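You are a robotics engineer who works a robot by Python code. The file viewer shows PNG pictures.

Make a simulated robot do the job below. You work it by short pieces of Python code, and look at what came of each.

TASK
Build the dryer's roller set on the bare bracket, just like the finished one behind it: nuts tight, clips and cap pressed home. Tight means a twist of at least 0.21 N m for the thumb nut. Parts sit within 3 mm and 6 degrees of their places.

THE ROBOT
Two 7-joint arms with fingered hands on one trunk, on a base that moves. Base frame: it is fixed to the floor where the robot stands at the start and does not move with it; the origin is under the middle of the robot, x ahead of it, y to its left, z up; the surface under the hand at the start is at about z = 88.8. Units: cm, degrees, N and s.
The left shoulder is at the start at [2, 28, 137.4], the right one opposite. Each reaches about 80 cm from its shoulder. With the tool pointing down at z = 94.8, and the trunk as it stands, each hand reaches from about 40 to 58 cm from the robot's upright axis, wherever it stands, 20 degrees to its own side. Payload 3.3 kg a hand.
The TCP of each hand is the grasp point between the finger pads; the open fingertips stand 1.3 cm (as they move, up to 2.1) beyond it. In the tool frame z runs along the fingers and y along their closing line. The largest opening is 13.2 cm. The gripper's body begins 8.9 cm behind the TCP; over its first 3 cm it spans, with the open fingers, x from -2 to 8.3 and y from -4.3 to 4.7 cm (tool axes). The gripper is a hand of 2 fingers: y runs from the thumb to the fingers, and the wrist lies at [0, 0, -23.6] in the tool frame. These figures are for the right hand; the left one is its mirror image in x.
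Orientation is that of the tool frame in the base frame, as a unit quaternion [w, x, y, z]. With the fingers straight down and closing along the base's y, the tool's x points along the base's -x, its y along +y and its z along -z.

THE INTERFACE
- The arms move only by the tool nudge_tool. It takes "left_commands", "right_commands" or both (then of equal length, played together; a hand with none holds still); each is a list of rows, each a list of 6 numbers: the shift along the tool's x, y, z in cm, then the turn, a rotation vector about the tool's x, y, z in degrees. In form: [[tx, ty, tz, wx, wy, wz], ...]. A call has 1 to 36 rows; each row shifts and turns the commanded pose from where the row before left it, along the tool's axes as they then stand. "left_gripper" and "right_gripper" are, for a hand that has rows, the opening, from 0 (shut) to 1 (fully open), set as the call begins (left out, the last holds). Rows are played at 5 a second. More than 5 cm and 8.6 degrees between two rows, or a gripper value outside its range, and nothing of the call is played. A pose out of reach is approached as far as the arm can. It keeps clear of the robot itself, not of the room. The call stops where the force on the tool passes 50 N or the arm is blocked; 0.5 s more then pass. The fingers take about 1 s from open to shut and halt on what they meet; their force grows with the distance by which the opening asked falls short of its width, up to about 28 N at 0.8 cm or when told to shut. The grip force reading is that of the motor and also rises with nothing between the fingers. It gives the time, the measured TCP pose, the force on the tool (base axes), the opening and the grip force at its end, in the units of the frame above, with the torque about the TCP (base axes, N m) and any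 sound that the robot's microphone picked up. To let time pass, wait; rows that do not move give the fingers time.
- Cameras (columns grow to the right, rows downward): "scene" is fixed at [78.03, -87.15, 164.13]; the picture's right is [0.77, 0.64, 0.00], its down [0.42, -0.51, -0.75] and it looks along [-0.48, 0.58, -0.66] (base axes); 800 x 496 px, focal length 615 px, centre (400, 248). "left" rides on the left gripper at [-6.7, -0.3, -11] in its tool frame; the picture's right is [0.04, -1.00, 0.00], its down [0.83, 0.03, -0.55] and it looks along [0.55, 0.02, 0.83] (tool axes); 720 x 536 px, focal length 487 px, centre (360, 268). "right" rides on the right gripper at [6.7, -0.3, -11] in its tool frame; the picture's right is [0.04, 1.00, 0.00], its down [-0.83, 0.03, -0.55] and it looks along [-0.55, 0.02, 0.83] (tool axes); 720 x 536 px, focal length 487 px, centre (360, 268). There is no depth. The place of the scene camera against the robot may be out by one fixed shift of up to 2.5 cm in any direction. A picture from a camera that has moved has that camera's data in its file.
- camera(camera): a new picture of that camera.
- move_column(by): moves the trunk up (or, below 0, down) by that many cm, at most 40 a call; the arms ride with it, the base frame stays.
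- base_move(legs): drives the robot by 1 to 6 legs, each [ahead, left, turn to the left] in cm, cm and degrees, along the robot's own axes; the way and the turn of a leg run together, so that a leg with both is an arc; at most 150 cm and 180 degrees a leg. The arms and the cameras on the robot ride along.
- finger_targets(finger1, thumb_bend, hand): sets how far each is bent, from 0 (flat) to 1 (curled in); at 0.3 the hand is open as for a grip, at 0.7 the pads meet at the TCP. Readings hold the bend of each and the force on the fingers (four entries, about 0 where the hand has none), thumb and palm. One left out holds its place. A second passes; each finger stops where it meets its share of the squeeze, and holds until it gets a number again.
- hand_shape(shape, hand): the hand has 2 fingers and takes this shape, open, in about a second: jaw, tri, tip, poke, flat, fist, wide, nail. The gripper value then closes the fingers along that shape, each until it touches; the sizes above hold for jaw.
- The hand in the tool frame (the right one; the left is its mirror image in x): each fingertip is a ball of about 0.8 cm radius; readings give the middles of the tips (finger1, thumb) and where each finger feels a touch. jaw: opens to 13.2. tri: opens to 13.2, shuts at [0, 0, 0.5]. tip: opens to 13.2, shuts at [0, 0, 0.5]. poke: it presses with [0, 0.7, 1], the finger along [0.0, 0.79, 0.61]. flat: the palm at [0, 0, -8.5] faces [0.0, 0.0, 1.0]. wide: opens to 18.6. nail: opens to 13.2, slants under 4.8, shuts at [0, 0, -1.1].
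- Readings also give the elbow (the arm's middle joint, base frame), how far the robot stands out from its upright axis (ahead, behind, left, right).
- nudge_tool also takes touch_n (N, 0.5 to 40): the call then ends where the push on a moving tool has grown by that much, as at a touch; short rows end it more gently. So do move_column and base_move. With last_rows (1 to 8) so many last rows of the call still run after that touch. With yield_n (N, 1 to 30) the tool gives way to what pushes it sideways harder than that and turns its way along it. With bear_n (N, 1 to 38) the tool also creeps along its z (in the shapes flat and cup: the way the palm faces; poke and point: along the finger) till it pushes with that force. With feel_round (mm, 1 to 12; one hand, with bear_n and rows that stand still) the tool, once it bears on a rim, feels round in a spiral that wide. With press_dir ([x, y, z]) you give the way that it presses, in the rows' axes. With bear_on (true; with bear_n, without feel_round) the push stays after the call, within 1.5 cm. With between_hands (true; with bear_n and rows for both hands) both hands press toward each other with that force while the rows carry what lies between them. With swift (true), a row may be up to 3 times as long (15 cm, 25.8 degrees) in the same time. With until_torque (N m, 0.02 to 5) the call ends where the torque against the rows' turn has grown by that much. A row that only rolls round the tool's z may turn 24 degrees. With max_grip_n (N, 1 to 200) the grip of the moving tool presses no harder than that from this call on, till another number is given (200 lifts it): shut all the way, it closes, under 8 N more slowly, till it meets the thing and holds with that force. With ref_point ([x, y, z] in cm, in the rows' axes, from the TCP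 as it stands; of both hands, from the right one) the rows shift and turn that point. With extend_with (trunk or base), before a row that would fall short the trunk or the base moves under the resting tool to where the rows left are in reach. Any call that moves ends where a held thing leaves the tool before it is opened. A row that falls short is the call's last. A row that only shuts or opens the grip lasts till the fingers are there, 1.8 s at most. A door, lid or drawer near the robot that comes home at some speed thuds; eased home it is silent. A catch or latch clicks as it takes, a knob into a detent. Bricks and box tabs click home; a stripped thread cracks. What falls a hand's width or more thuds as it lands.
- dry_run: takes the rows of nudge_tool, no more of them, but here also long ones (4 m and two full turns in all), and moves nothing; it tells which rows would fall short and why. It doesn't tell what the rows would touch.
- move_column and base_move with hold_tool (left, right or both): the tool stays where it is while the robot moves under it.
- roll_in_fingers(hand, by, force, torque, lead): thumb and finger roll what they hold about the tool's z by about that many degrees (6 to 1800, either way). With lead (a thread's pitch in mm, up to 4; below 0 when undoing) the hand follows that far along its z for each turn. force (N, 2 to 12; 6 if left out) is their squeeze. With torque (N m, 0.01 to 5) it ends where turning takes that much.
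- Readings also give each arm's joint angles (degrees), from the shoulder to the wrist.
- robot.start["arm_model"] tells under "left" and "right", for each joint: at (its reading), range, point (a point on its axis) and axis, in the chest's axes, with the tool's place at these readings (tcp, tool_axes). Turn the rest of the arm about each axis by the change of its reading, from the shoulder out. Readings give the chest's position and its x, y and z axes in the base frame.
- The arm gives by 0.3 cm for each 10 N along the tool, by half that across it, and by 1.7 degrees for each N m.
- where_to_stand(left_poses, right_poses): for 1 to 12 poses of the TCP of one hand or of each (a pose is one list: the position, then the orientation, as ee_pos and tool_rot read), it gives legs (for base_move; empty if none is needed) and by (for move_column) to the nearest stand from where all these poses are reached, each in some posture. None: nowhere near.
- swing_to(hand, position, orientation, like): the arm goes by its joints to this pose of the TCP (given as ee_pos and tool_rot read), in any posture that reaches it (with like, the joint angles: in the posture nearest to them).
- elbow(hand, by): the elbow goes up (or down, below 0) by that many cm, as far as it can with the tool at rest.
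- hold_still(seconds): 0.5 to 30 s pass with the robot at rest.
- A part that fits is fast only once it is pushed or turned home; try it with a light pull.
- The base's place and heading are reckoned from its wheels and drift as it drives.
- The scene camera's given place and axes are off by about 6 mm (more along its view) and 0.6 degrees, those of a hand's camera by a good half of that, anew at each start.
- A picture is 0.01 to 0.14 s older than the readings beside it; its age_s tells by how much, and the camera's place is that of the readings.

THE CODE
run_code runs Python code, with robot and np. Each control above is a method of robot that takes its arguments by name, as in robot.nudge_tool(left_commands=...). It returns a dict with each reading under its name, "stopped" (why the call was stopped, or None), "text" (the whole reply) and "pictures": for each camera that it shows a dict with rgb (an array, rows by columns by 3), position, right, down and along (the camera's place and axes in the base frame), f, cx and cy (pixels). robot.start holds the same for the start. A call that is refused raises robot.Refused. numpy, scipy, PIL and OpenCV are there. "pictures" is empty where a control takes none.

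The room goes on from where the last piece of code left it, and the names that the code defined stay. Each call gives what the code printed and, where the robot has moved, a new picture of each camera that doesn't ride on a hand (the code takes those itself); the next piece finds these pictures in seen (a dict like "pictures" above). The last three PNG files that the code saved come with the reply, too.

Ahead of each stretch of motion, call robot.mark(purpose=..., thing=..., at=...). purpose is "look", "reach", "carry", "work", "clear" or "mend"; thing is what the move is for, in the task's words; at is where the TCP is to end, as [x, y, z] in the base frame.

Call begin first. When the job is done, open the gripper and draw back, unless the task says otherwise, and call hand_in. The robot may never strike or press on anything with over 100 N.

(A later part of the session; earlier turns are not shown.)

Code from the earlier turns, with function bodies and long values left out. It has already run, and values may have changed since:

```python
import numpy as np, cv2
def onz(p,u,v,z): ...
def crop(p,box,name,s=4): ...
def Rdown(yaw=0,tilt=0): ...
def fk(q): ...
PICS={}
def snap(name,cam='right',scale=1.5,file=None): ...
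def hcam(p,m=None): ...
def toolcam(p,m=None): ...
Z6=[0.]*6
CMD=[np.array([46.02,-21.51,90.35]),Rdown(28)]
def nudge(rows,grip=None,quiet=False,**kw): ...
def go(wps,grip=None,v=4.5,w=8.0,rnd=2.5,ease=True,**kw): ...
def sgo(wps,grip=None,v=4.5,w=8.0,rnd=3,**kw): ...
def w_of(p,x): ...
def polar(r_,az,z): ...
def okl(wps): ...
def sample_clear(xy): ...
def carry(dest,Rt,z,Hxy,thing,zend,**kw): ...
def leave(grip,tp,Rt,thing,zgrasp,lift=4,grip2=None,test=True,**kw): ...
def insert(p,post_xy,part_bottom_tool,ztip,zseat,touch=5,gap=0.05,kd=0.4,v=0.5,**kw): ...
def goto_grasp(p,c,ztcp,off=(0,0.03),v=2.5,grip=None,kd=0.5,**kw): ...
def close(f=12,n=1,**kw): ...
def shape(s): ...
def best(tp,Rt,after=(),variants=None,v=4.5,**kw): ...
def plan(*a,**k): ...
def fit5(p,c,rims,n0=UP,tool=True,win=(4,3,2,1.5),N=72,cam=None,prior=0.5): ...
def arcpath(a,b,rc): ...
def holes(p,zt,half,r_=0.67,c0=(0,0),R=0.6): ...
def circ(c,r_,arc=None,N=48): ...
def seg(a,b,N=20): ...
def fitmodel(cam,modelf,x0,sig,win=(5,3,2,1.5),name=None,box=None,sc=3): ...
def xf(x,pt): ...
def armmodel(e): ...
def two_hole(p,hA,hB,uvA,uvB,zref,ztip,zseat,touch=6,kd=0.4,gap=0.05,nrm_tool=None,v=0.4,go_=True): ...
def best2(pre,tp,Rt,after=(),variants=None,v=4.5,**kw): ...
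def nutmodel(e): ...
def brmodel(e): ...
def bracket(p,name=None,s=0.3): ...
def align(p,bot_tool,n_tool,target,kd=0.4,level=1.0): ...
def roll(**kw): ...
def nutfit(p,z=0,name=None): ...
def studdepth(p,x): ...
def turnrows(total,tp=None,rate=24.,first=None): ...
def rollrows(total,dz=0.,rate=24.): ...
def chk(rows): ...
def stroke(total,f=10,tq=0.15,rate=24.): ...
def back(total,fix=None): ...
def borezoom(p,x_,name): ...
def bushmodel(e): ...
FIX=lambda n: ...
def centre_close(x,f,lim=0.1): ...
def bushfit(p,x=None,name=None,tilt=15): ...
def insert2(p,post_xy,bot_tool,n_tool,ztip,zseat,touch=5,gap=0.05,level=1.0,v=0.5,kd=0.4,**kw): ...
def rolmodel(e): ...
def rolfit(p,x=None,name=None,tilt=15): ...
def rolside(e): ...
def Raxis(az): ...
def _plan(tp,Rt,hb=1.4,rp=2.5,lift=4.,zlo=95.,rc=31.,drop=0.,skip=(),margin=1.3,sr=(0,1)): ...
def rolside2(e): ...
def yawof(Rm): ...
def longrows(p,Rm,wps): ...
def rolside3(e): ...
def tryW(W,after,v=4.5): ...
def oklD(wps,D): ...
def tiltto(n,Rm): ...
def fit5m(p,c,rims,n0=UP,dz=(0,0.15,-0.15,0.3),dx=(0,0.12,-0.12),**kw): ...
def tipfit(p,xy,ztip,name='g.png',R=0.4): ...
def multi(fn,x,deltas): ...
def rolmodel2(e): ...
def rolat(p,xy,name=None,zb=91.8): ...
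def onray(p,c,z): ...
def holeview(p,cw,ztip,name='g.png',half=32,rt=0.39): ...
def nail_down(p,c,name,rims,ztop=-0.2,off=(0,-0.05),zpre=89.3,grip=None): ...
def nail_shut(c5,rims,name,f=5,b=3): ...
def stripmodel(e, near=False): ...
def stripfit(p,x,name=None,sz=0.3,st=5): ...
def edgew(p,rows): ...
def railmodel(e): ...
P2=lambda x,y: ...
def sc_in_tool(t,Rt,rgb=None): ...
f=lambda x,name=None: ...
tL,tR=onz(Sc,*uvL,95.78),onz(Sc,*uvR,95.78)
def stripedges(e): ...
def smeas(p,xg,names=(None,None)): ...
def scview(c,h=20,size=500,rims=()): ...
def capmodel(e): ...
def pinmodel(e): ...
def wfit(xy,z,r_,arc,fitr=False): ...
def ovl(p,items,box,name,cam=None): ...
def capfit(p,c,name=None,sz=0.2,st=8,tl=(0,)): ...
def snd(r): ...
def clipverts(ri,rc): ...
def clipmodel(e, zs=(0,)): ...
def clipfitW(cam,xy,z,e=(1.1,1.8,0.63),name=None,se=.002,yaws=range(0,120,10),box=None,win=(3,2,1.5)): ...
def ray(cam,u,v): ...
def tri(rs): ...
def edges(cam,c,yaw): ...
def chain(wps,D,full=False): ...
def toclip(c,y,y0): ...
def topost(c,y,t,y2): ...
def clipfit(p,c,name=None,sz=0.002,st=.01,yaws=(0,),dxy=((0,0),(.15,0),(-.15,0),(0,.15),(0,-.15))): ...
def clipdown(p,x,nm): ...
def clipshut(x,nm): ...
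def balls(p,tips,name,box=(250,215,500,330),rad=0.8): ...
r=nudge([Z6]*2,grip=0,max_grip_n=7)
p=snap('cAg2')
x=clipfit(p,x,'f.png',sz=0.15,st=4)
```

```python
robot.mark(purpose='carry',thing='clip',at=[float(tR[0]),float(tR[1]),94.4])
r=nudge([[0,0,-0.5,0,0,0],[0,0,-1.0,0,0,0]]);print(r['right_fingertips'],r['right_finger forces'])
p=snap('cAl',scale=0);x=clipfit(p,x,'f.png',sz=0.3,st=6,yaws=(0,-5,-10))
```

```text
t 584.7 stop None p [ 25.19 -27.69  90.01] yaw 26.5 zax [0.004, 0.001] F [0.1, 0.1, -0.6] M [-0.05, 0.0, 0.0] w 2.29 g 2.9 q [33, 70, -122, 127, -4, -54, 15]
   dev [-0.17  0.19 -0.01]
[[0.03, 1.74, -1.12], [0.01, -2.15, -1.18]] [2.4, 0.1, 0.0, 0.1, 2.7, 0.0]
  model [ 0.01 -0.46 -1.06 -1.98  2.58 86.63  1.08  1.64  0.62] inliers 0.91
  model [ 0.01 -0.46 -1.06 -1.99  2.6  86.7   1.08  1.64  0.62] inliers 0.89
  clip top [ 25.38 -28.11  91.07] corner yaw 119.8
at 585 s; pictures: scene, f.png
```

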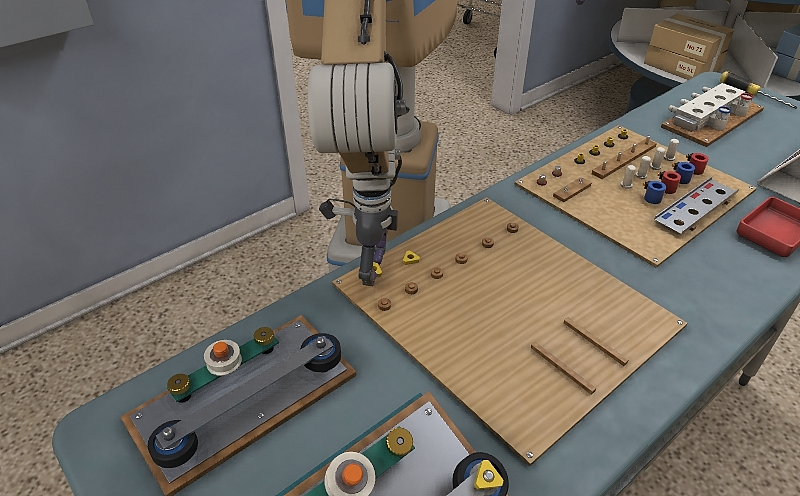

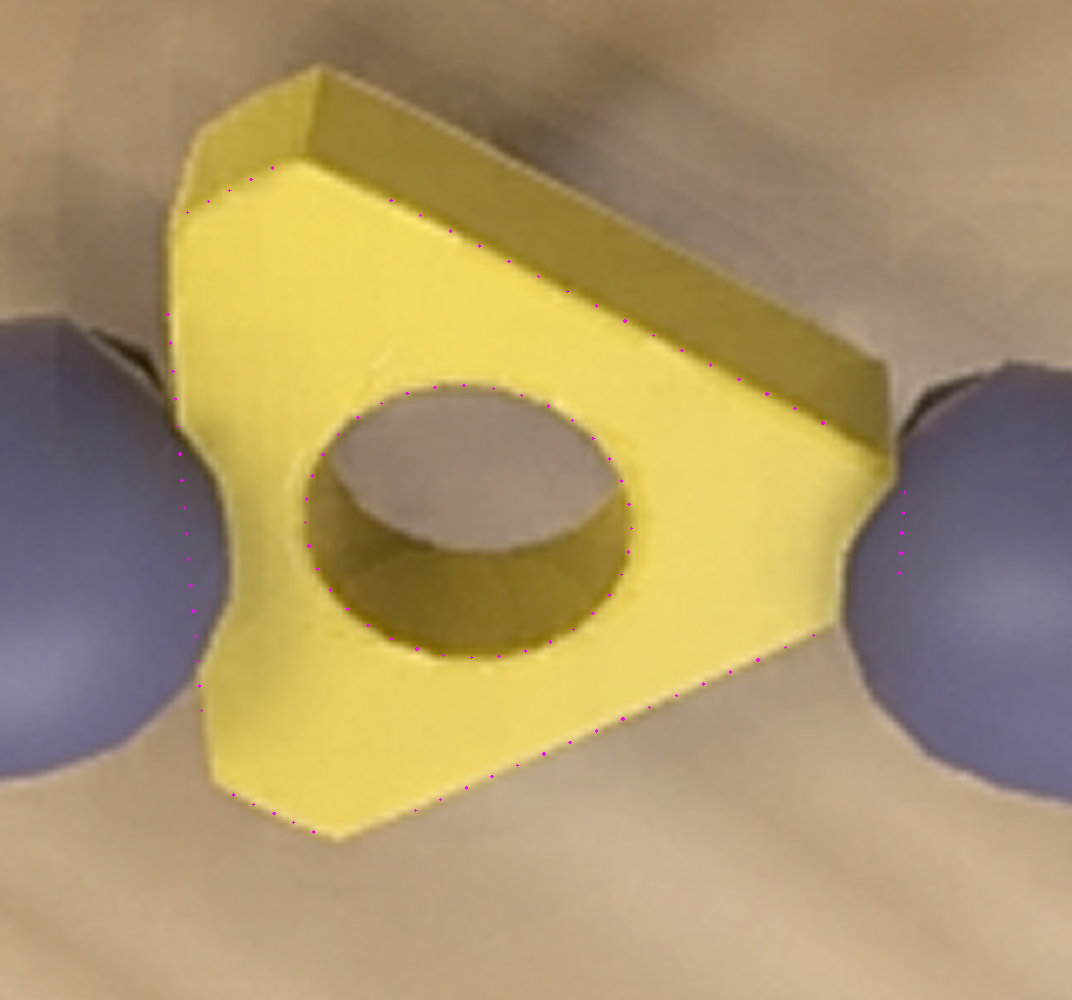

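```python
Rn=Rdown(45.2);bt=xf(x,[0,0,0.8]);tg=np.r_[tR[:2]+[-0.08,0.08],96.8]-Rn@bt
r=sgo([((25.6,-29,94.5),None),((29,-42,99.3),Rdown(36)),(tg+[0,2,2.2],Rn),(tg,Rn)],v=4.0,w=7,rnd=3)
print(r['right_fingertips'],r['right_finger forces'])
p=snap('cA1');x=clipfit(p,x,'f.png',sz=0.3,st=6,yaws=(0,-5,-10))
```

```text
t 587.6 stop stopped in row 6 (right hand): the held thing left the tool; the commanded pose is now the measured one p [ 27.66 -37.09  97.69] yaw 32.5 zax [-0.003, 0.003] F [-0.5, -0.5, 0.1] M [-0.02, 0.02, 0.01] w 1.05 g 0.0 q [-32, 101, -64, 134, 8, -34, -4]
   >> heard: thud | stopped in row 6 (right hand): the held thing left the tool; the commanded pose is now the measured one
   dev [-0.33 33.19  1.15]
[[0.07, 1.06, -1.11], [0.0, -1.41, -1.05]] [0.0, 0.0, 0.1, 0.0, 0.1, 0.1]
  model [-0.01 -0.66 -1.01 -2.08  4.5  84.64  1.08  1.64  0.62] inliers 0.34
  model [ 0.   -0.66 -1.01 -3.32  5.52 84.49  1.08  1.64  0.62] inliers 0.34
  clip top [ 28.02 -37.64  98.7 ] corner yaw 7.7
at 588 s; pictures: scene, cA1.png, f.png
```

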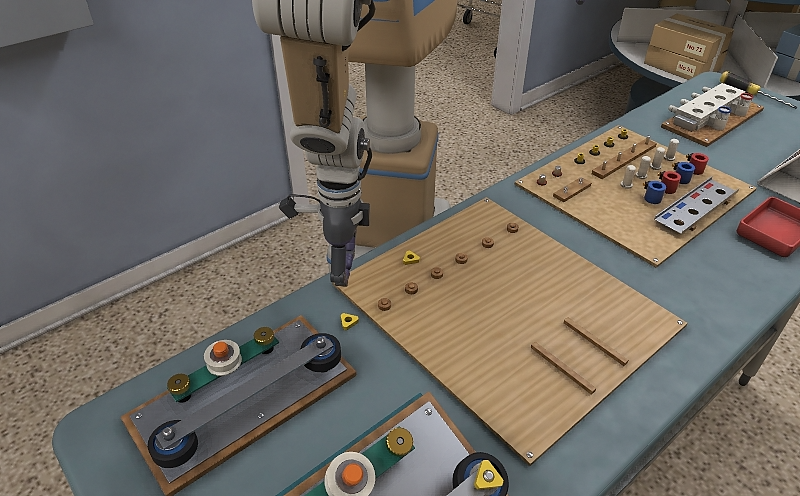

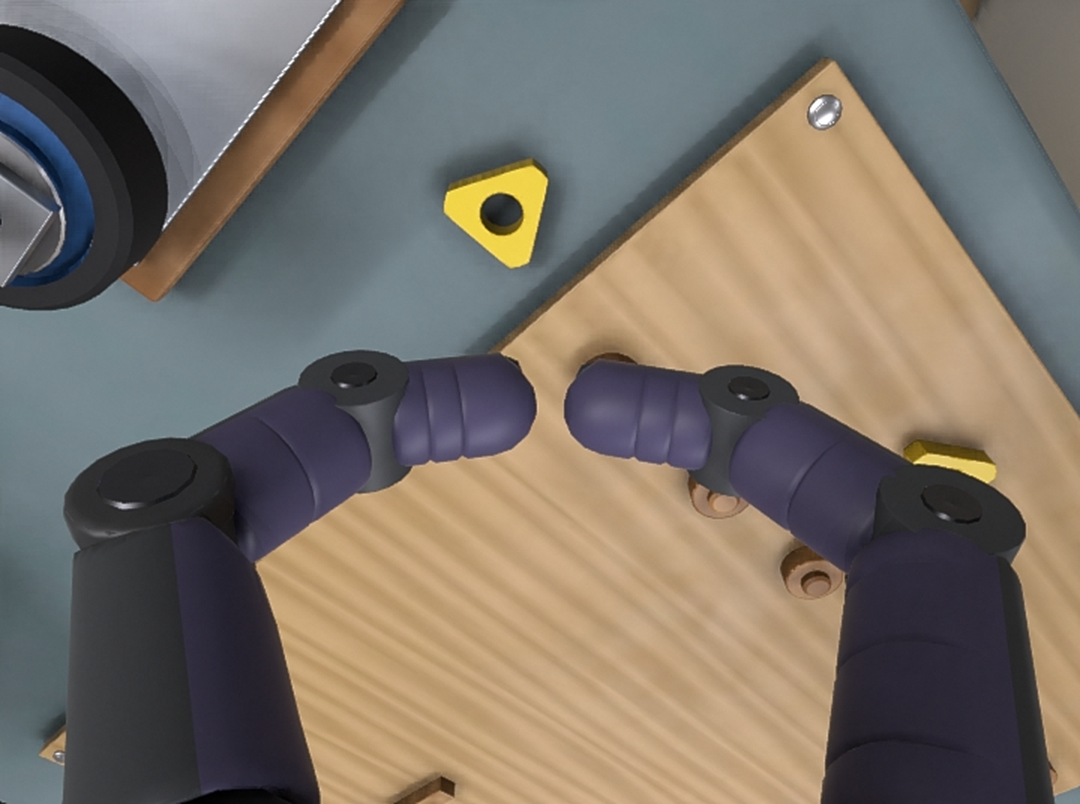

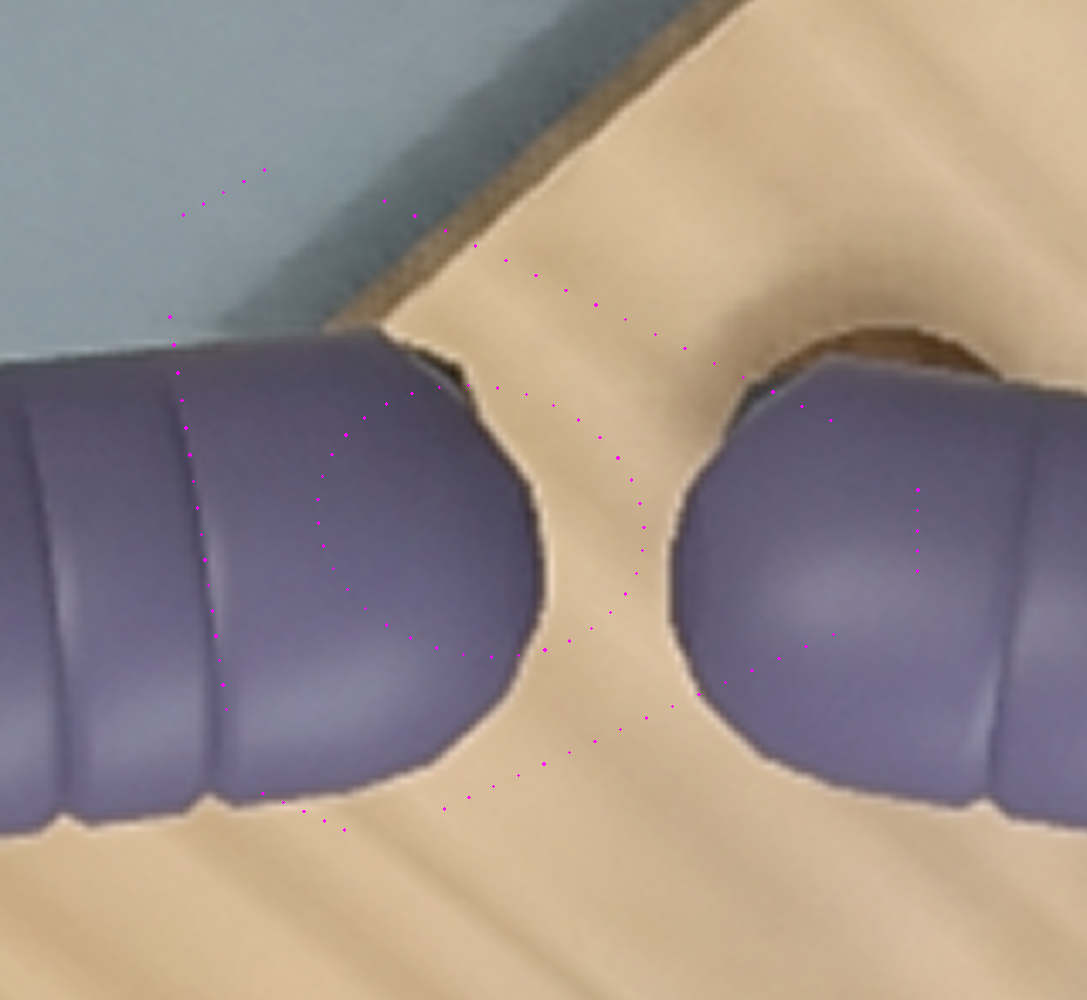

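```python
hcam(p);cam=hcam(p);c=onz(cam,502/1.5,213/1.5,88.8)
x=clipfit(p,[*(p['Rt'].T@(c-p['tcp'][0])),0,0,30],'f.png',sz=0.4,yaws=(0,5,-5,10,-10))
q=PICS['cAe'];crop(q,(265,365,365,450),'a.png',10)
def pegmodel(e):
    rs,hs,rb,hb=e
    return [circ([0,0,-hs],rs,N=36),circ([0,0,0],rb,N=60),circ([0,0,hb],rb,(0,60),60),circ([0,0,0],rs,(0,60),36)]
def pegfit(p,xy,z=89.7,e=(0.42,0.4,0.95,0.95),se=.002,name=None,sz=0.002):
    hcam(p);c=p['Rt'].T@(np.r_[xy[:2],z]-p['tcp'][0])
    f=lambda x,name=None:fitmodel(toolcam(p),pegmodel,[*x[:6],*e],[1,1,sz,.01,.01,.01]+[se]*4,win=(4,3,2,1.5),name=name)
    x=multi(f,[*c,0,0,0],[(a,b) for a in(0,.2,-.2,.4,-.4) for b in(0,.2,-.2,.4,-.4)])
    if name: x=f(x,name)
    print('  peg',w_of(p,x[:3]));return x
pq=onz(hcam(q),471/1.5,620/1.5,89.7);print(pq)
xp=pegfit(q,pq,se=0.3,name='b.png')
```

```text
model [-0.29 -1.5   8.78 -0.   -0.   40.15  1.08  1.64  0.62] inliers 1.00
  model [-0.28 -1.5   8.77 -0.   -0.   40.37  1.08  1.64  0.62] inliers 1.00
  clip top [ 28.68 -38.17  88.9 ] corner yaw 52.3
[ 32.06 -26.63  89.7 ]
  model [-6.66 -1.68 -0.52  0.   -0.    0.    0.53  0.3   1.07  0.77] inliers 0.98
  model [-6.65 -1.68 -0.52  0.   -0.    0.    0.5   0.47  1.07  0.76] inliers 0.85
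  peg [ 32.3  -26.53  89.7 ]
at 588 s; pictures: f.png, a.png, b.png
```

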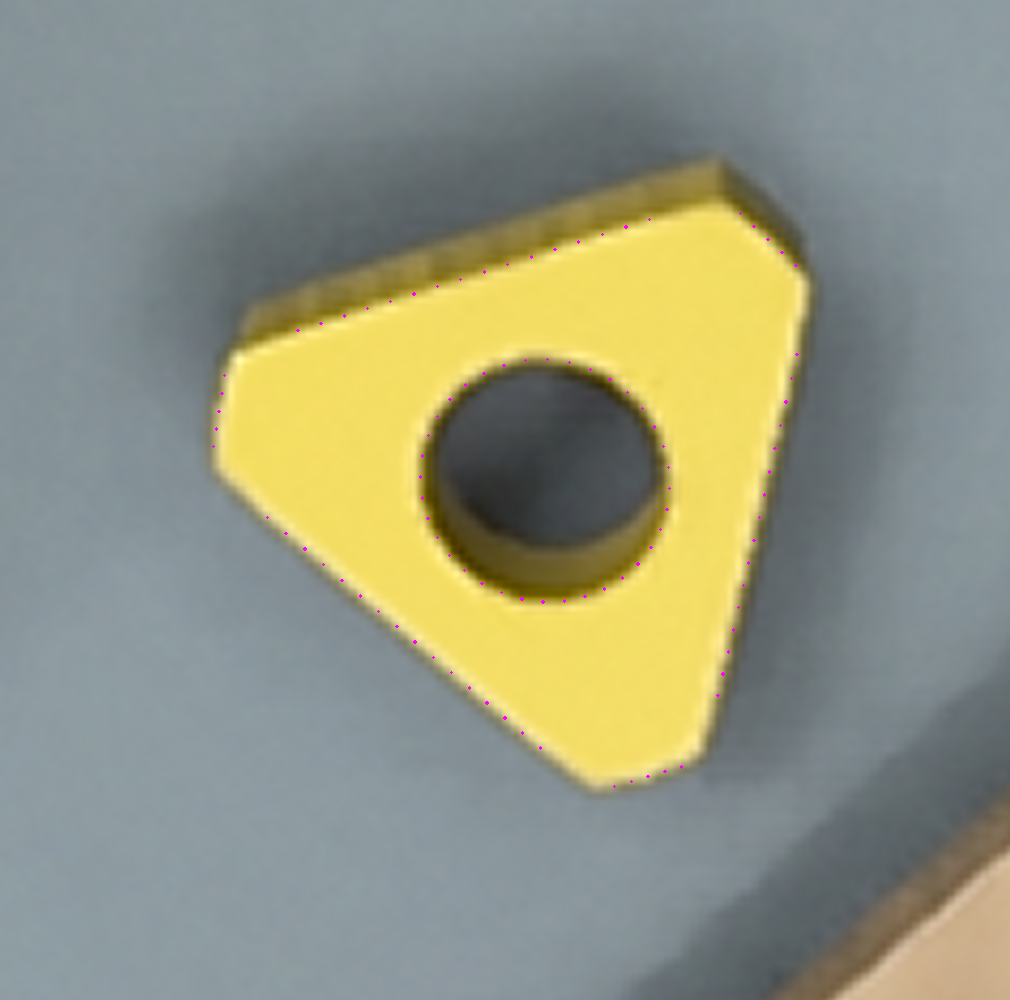

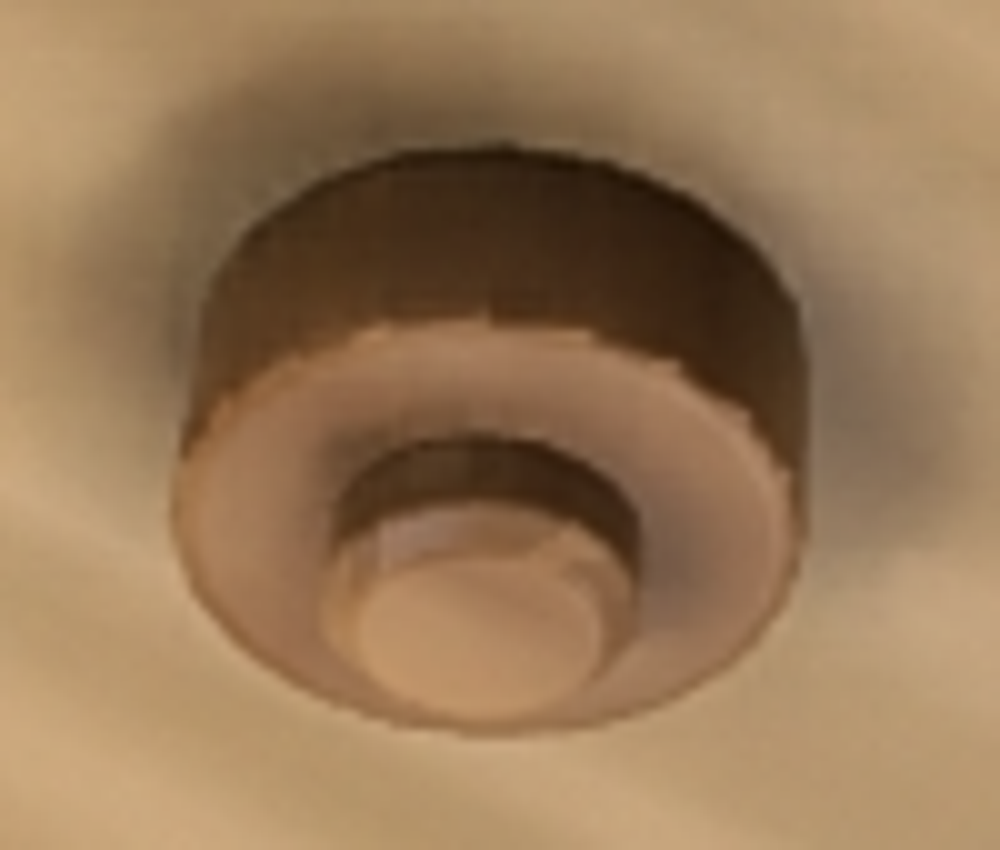

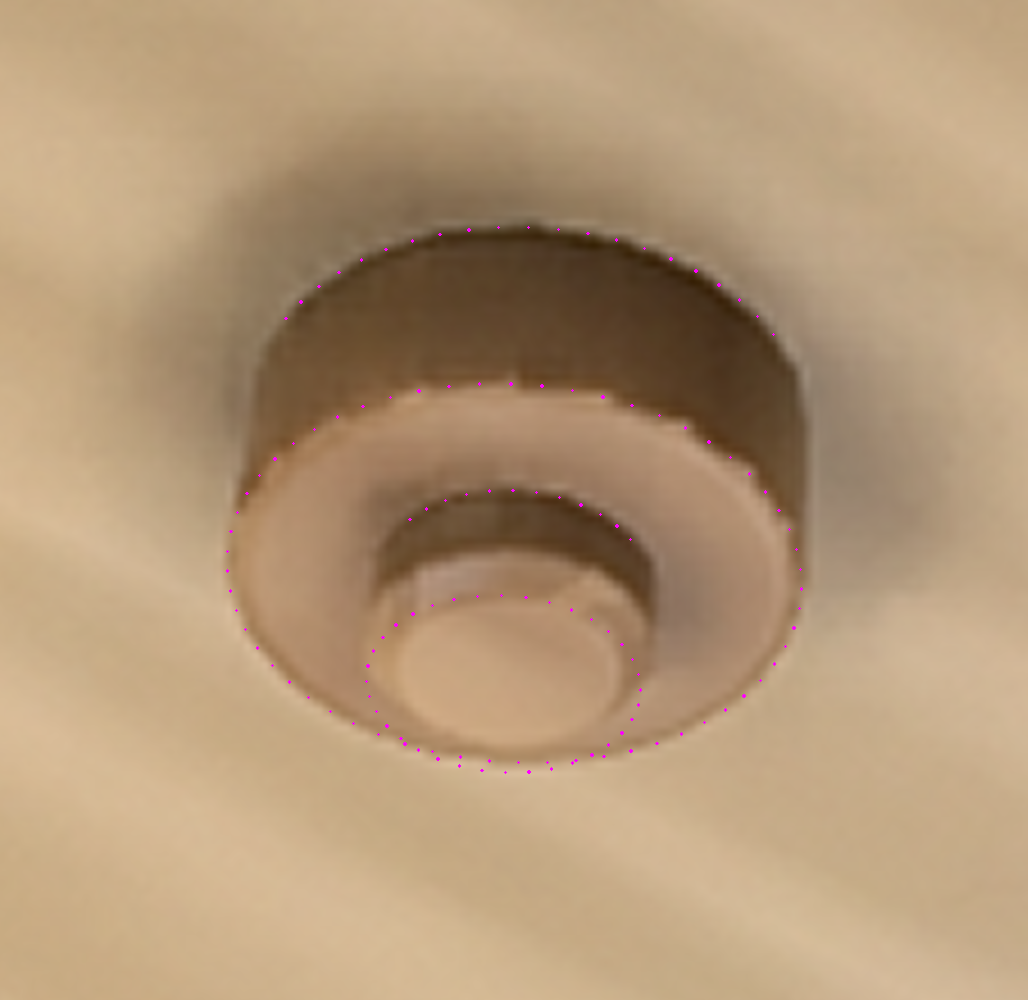

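```python
PEG=(0.41,0.43,1.08,0.8)
def pegmodel(e):
    rs,hs,rb,hb=e
    return [circ([0,0,-hs],rs,N=30),circ([0,0,0],rb,N=60),circ([0,0,hb],rb,(0,60),60),circ([0,0,0],0.53,(0,60),36)]
xp=pegfit(q,pq,z=89.53,e=PEG,sz=0.2,name='b.png')
cA2=w_of(p,x[:3]);R82=Rdown(82.3);gp=cA2+0.28*R82[:,1];tg=gp-R82@np.array([-0.09,-0.1,0]);print(tg)
pg1=np.array([31.25,-32.2])
W=[(np.r_[tg[:2],91.0],R82),(np.r_[tg[:2],87.7],None),(np.r_[tg[:2],91],None),(np.r_[pg1,91],None),(np.r_[pg1,88.9],None),(np.r_[pg1,91.5],None),((29,-41,97),Rdown(70)),((28,-48,99),Rdown(62)),(np.r_[tR[:2],98.3],Rdown(48.5)),(np.r_[tR[:2],94.2],None)]
print(okl(W))
```

```text
model [-6.87 -1.69 -0.35  0.   -0.   -0.    0.41  0.43  1.08  0.8 ] inliers 0.93
  model [-6.87 -1.69 -0.35  0.   -0.   -0.    0.41  0.43  1.08  0.8 ] inliers 0.93
  peg [ 32.51 -26.45  89.53]
[ 28.29 -38.2   88.9 ]
ok
at 588 s; pictures: scene, b.png
```

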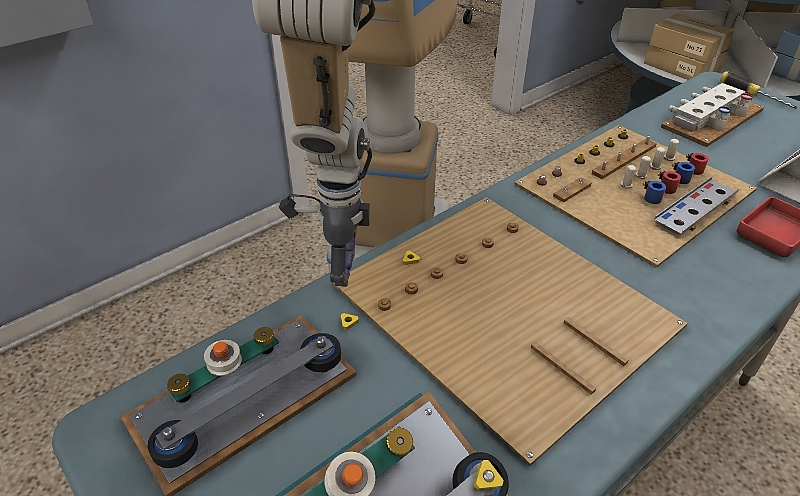

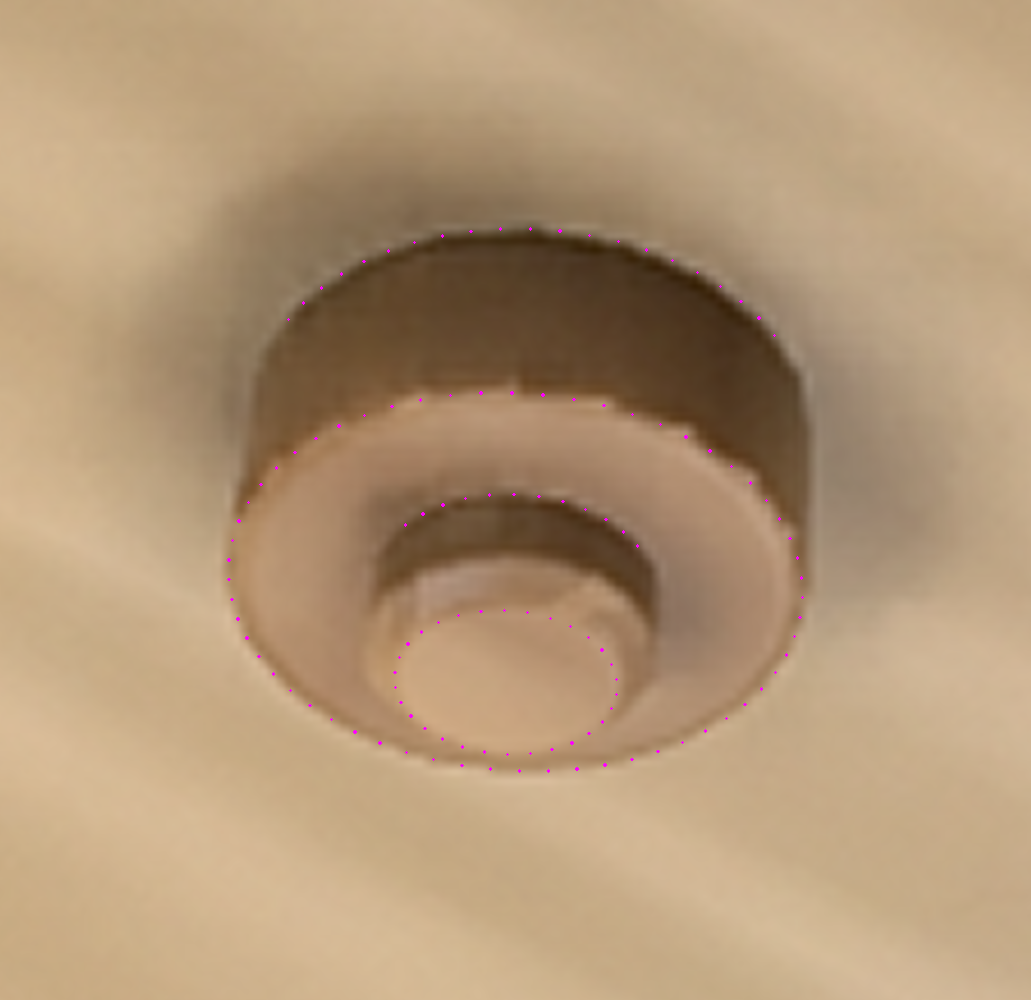

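```python
robot.mark(purpose='mend',thing='clip',at=[float(tg[0]),float(tg[1]),87.8])
r=sgo([(np.r_[tg[:2],91.5],R82),(np.r_[tg[:2],89.2],R82)],v=1.6,w=7.5,rnd=1.0,grip=3.7/13.2)
p=snap('cAm');hcam(p);x=clipfit(p,[*(p['Rt'].T@(cA2-p['tcp'][0])),0,0,90],'f.png',sz=0.2,dxy=[(a,b) for a in(0,.25,-.25) for b in(0,.25,-.25)]);print('grip point',xf(x,[0.28,0,0]))
xp=pegfit(p,pg1,z=89.53,e=PEG,sz=0.2)
```

```text
t 590.1 stop None p [ 28.13 -38.21  89.1 ] yaw 82.2 zax [0.002, 0.001] F [-0.6, 0.2, -0.3] M [0.0, 0.01, -0.01] w 3.68 g 0.0 q [-29, 84, -59, 115, -2, -30, -56]
   dev [-0.16 -0.01 -0.1 ]
  model [-0.16 -0.27  0.33  0.    0.   90.16  1.08  1.64  0.62] inliers 1.00
  model [-0.17 -0.26  0.34  0.    0.   90.08  1.08  1.64  0.62] inliers 1.00
  clip top [ 28.41 -38.09  88.77] corner yaw 52.1
grip point [-0.16  0.01  0.33]
  model [-6.51 -2.1  -0.38 -0.   -0.   -0.    0.41  0.43  1.08  0.8 ] inliers 0.91
  peg [ 31.1  -32.04  89.5 ]
at 590 s; pictures: scene, cAm.png, f.png
```

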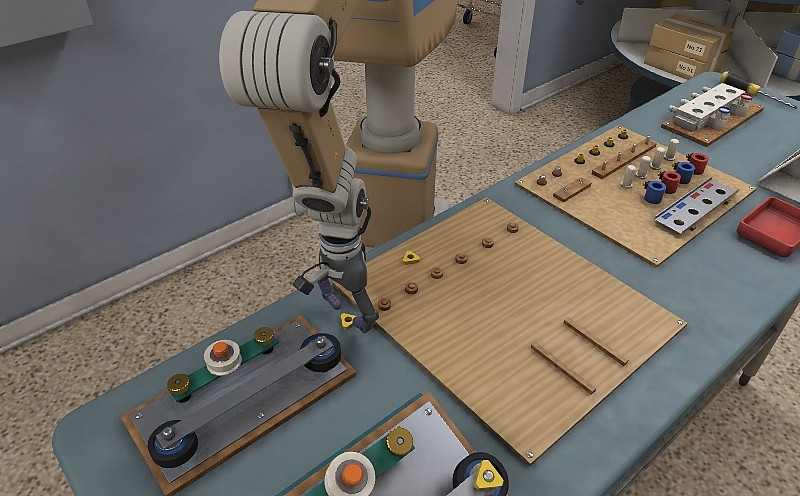

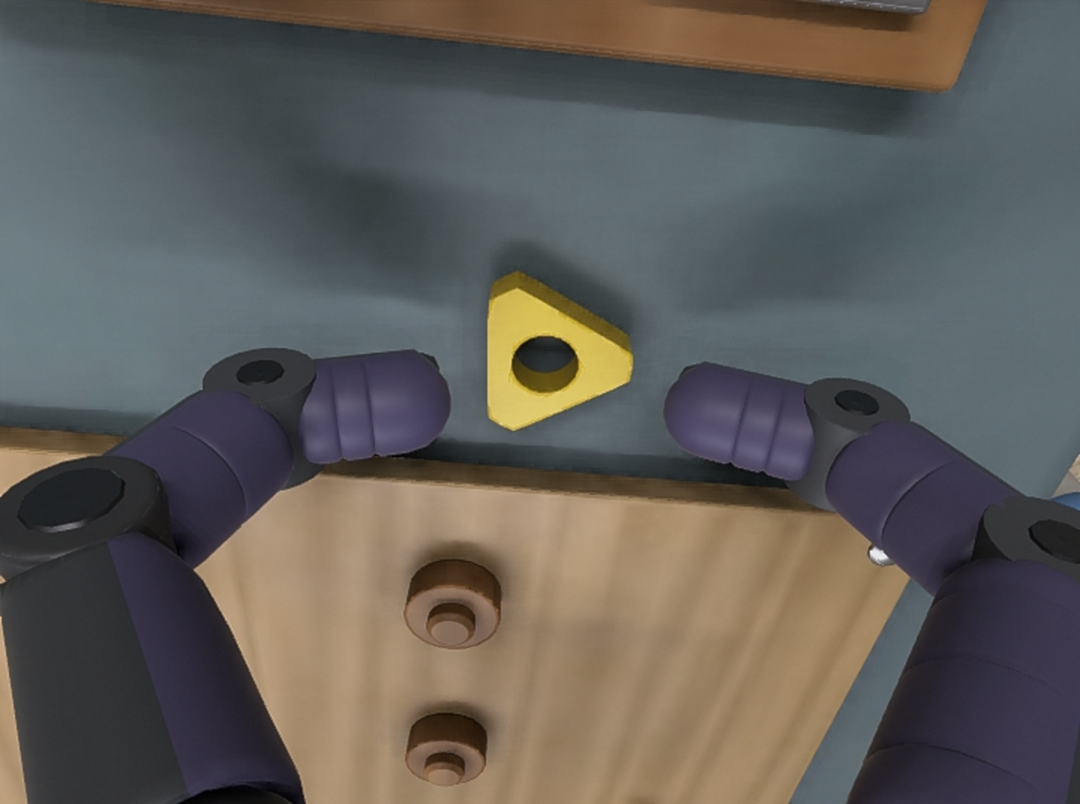

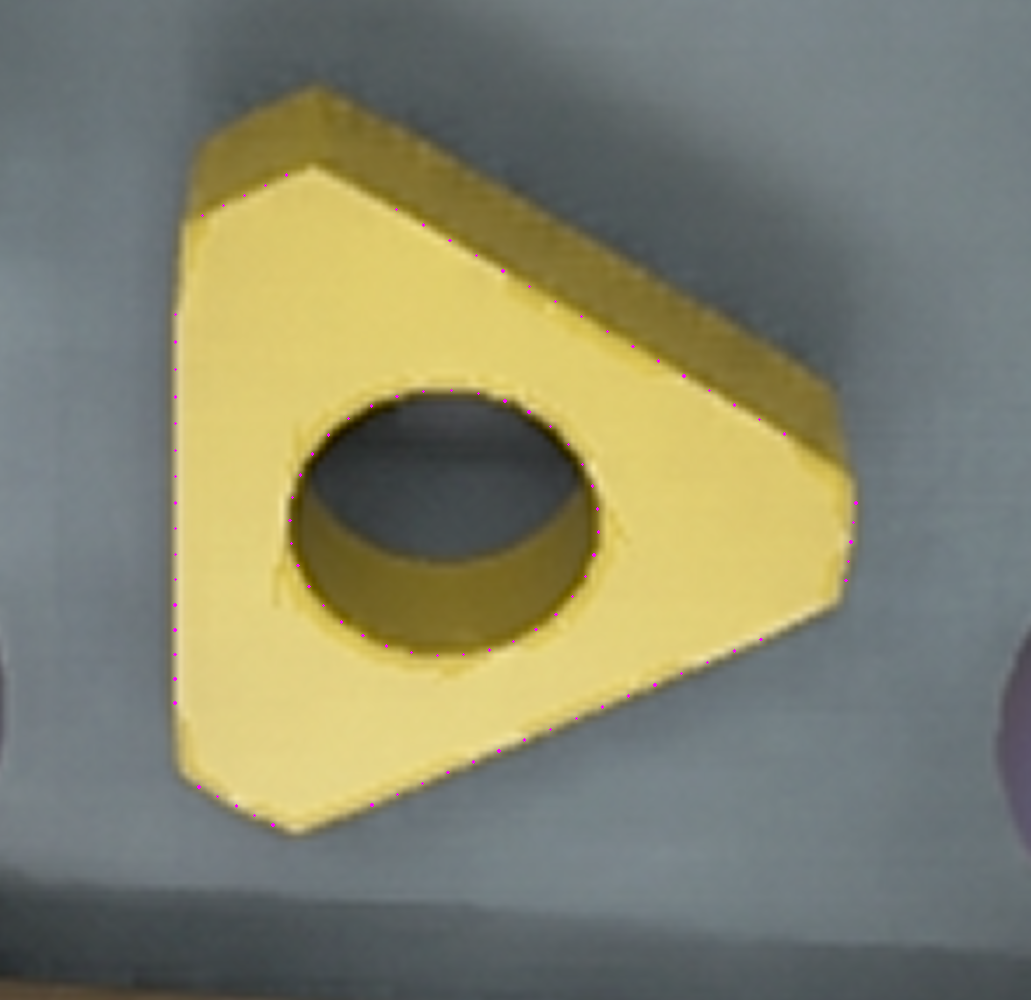

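```python
r=nudge([[-0.05,0.1,0.6,0,0,0],[0,0,0.45,0,0,0],[0,0,0.25,0,0,0],[0,0,0.14,0,0,0]],touch_n=3)
p=snap('cAn',scale=0);x=clipfit(p,[-0.1,-0.38,-1.08,0,0,90],'f.png',sz=0.15);print('grip point',xf(x,[0.28,0,0]),r['right_fingertips'],r['right_finger forces'])
xp=pegfit(p,[31.1,-32.04],z=89.5,e=PEG,sz=0.2,name='b.png')
```

```text
t 591.2 stop None p [ 28.12 -38.27  87.81] yaw 82.0 zax [0.003, 0.003] F [-0.3, 0.1, 1.0] M [0.02, 0.0, 0.01] w 3.68 g 0.1 q [-28, 81, -59, 112, -3, -30, -57]
   dev [-0.04 -0.13  0.08]
  model [-0.18 -0.31 -1.04  0.   -0.   90.11  1.08  1.64  0.62] inliers 1.00
  model [-0.18 -0.31 -1.04  0.   -0.   90.06  1.08  1.64  0.62] inliers 1.00
  clip top [ 28.45 -38.14  88.85] corner yaw 52.0
grip point [-0.18 -0.03 -1.04] [[0.05, 2.63, -1.14], [0.0, -2.74, -1.02]] [0.5, 0.0, 0.0, 0.0, 0.0, 0.0]
  model [-6.56 -2.14 -1.76 -0.    0.   -0.    0.41  0.43  1.08  0.8 ] inliers 0.88
  model [-6.55 -2.14 -1.77 -0.    0.   -0.    0.41  0.43  1.08  0.8 ] inliers 0.85
  peg [ 31.14 -32.08  89.6 ]
at 591 s; pictures: scene, f.png, b.png
```

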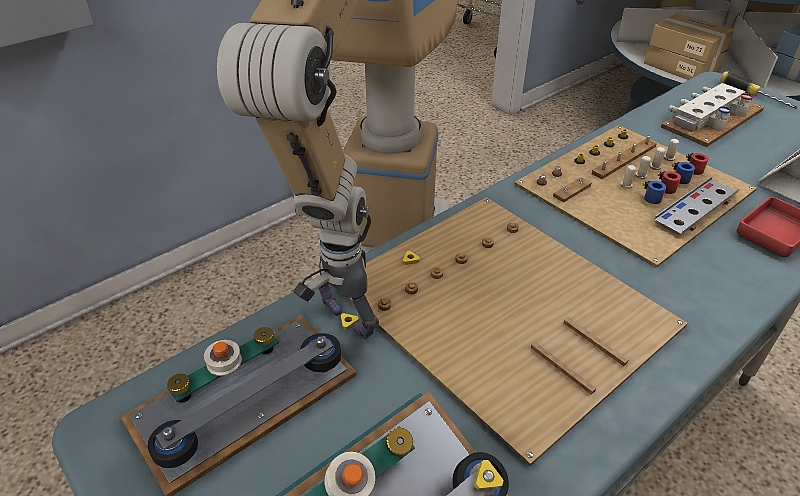

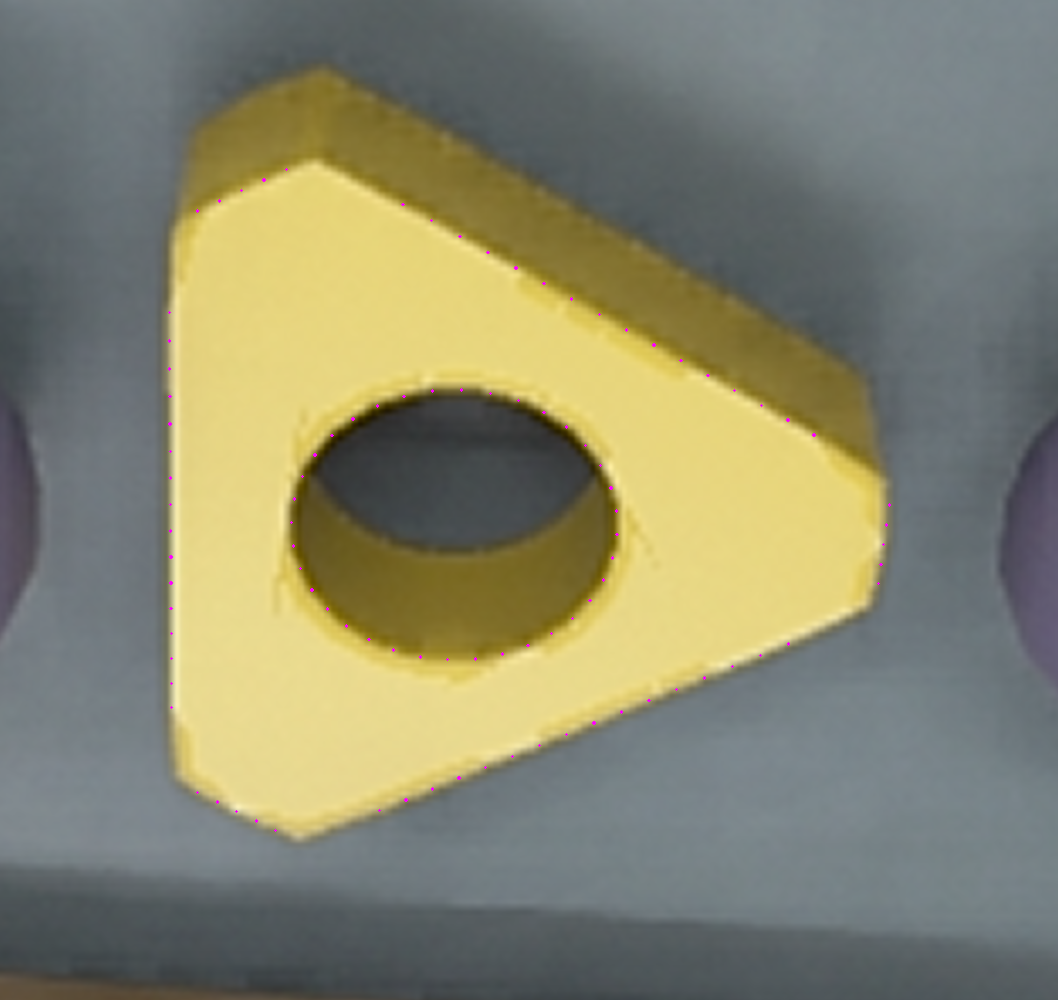

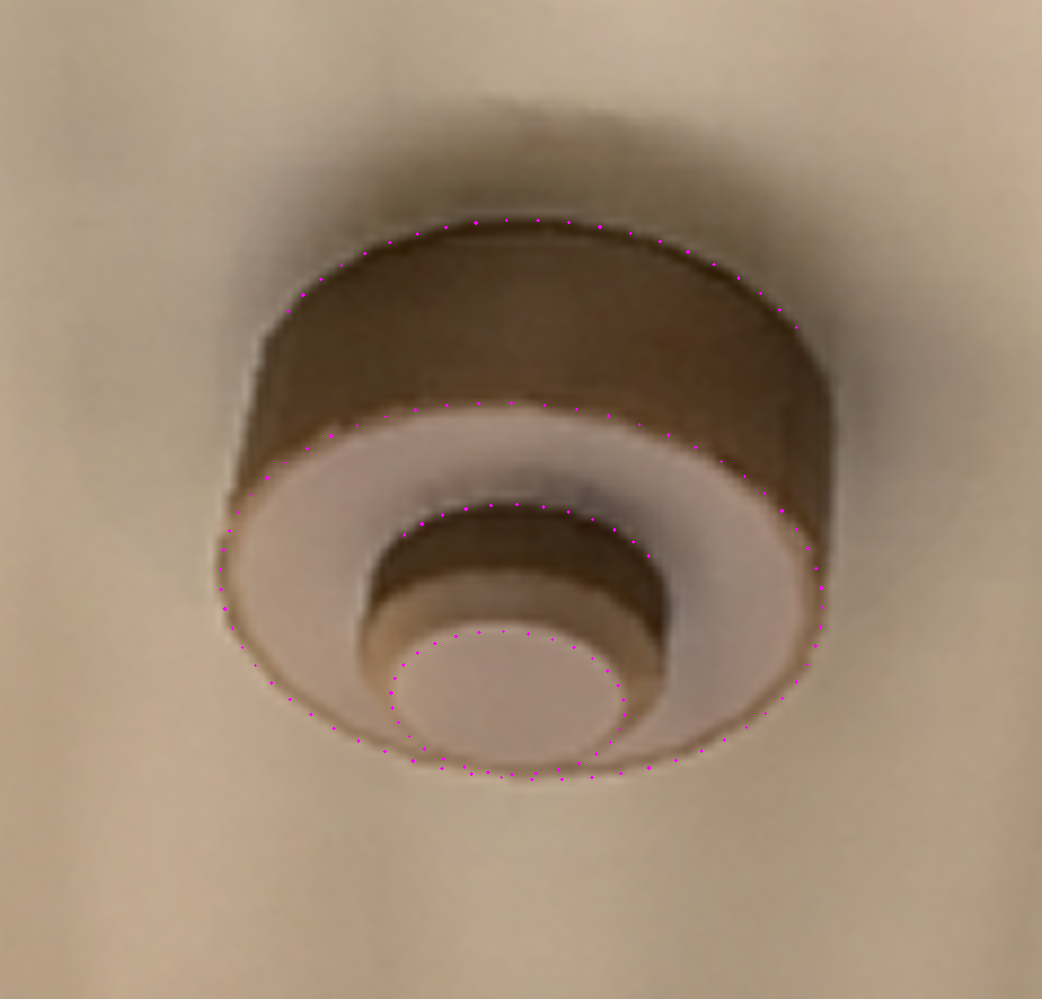

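```python
pegW=w_of(p,xp[:3]);hcam(p)
r=nudge([[0,0,0.04,0,0,0],Z6],grip=0,max_grip_n=2);print(r['right_fingertips'],r['right_finger forces'])
p=snap('cAo',scale=0);x=clipfit(p,x,sz=0.15,st=4,dxy=((0,-.08),))
if max(r['right_finger forces'])>0.8 and abs(x[0]+0.1)<0.25 and abs(x[5]-90)<8:
    d=np.r_[pegW[:2],pegW[2]+0.43+0.4]-w_of(p,xf(x,[0,0,0.82]));a=CMD[0]+d;print(d)
    r=go([(CMD[0]+[0,0.3,1.6],None),(a+[-0.6,-1.6,0.5],None),(a,None)],v=2.4,rnd=1.0);print(r['right_fingertips'],r['right_finger forces'])
    p=snap('cAp');x=clipfit(p,x,sz=0.3,st=6,dxy=((0,0),))
else: snap('cAp')
```

```text
t 592.8 stop None p [ 28.11 -38.26  87.8 ] yaw 82.0 zax [0.003, 0.003] F [-1.2, -0.4, 0.3] M [0.02, 0.02, -0.04] w 2.39 g 2.1 q [-28, 81, -59, 112, -3, -30, -57]
   dev [-0.04 -0.09  0.09]
[[-0.02, 1.88, -1.08], [-0.03, -2.26, -1.1]] [1.9, 0.1, 0.1, 0.0, 1.9, 0.0]
  model [-0.21 -0.44 -1.02 -0.76  0.2  90.45  1.08  1.64  0.62] inliers 0.90
  clip top [ 28.57 -38.12  88.82] corner yaw 51.7
[2.58 6.03 2.43]
t 594.2 stop None p [ 30.82 -32.01  90.15] yaw 82.0 zax [0.003, 0.003] F [0.9, -1.0, -0.7] M [0.04, 0.0, -0.03] w 2.42 g 2.0 q [-19, 79, -53, 121, -23, -40, -46]
   dev [ 0.11  0.16 -0.01]
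[[-0.02, 1.88, -1.08], [-0.03, -2.26, -1.1]] [1.6, 0.0, 0.1, 0.0, 1.6, 0.1]
  model [-0.21 -0.45 -1.   -1.17  0.89 90.58  1.08  1.64  0.62] inliers 0.88
  clip top [ 31.29 -31.87  91.15] corner yaw 51.5
at 594 s; pictures: scene, cAp.png
```

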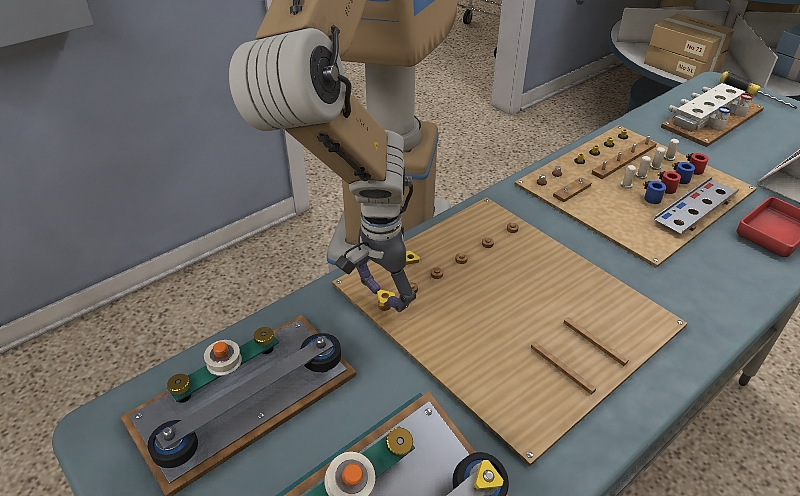

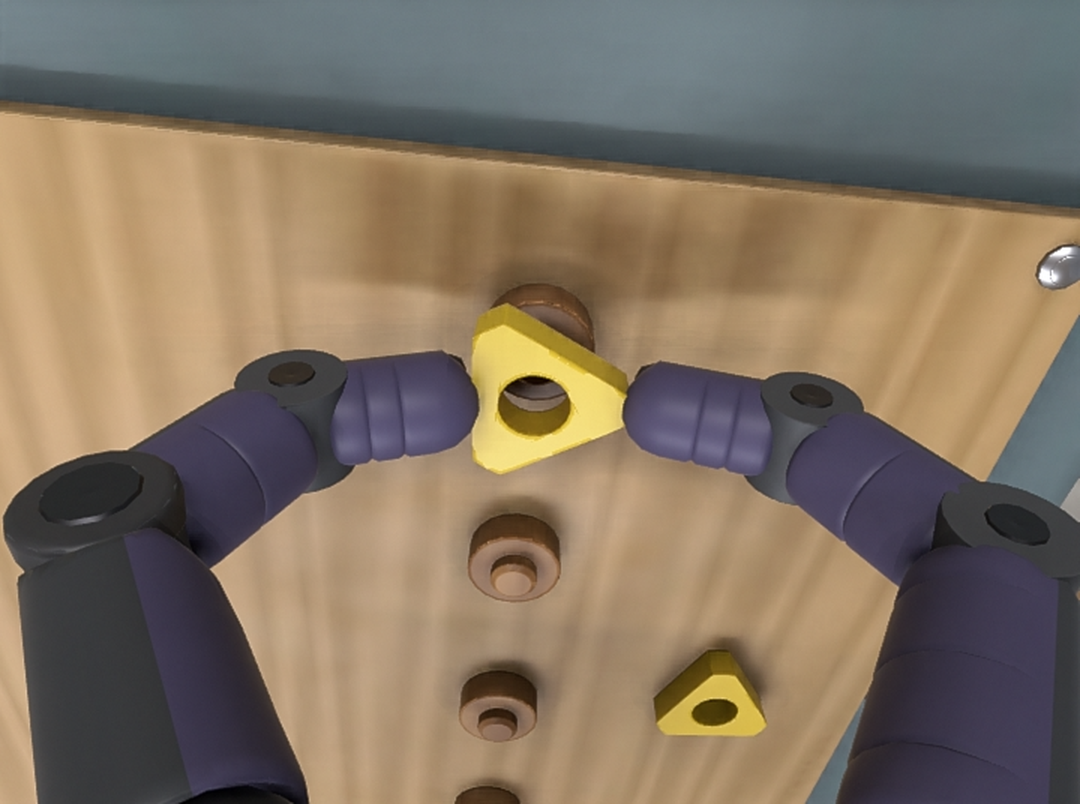

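```python
def pegfit2(p,xy,z,name=None):
    hcam(p);c=p['Rt'].T@(np.r_[xy[:2],z]-p['tcp'][0])
    mf=lambda e:[circ([0,0,0],1.08,(25,45),90),circ([0,0,0.8],1.08,(20,55),90),circ([0,0,0],1.08,(180,22),120)]
    f=lambda x,name=None:fitmodel(toolcam(p),mf,x[:6],[1,1,.03,.01,.01,.01],win=(4,3,2,1.5),name=name)
    x=multi(f,[*c,0,0,0],[(a,b) for a in(0,.2,-.2) for b in(0,.2,-.2)])
    if name: x=f(x,name)
    return x
xp2=pegfit2(p,pegW,89.55,'b.png');print(xp2[:3],xf(x,[0,0,0.82]),w_of(p,xp2[:3]))
xq=pegfit(p,[32.4,-26.4],z=89.55,e=PEG,sz=0.2)
xq0=pegfit(PICS['cAn'],[32.4,-26.4],z=89.55,e=PEG,sz=0.2)
```

```text
model [-0.07 -0.4   0.6   0.   -0.    0.  ] inliers 0.89
  model [-0.07 -0.4   0.6   0.   -0.   -0.  ] inliers 0.89
[-0.07 -0.4   0.6 ] [-0.21 -0.43 -0.18] [ 31.23 -32.    89.55]
  model [-5.98 -0.74  0.62 -0.   -0.   -0.    0.41  0.43  1.08  0.8 ] inliers 0.93
  peg [ 32.38 -26.19  89.55]
  model [-12.56  -2.49  -1.72  -0.     0.    -0.     0.41   0.43   1.08   0.8 ] inliers 0.30
  peg [ 32.31 -26.18  89.57]
at 594 s; pictures: b.png
```

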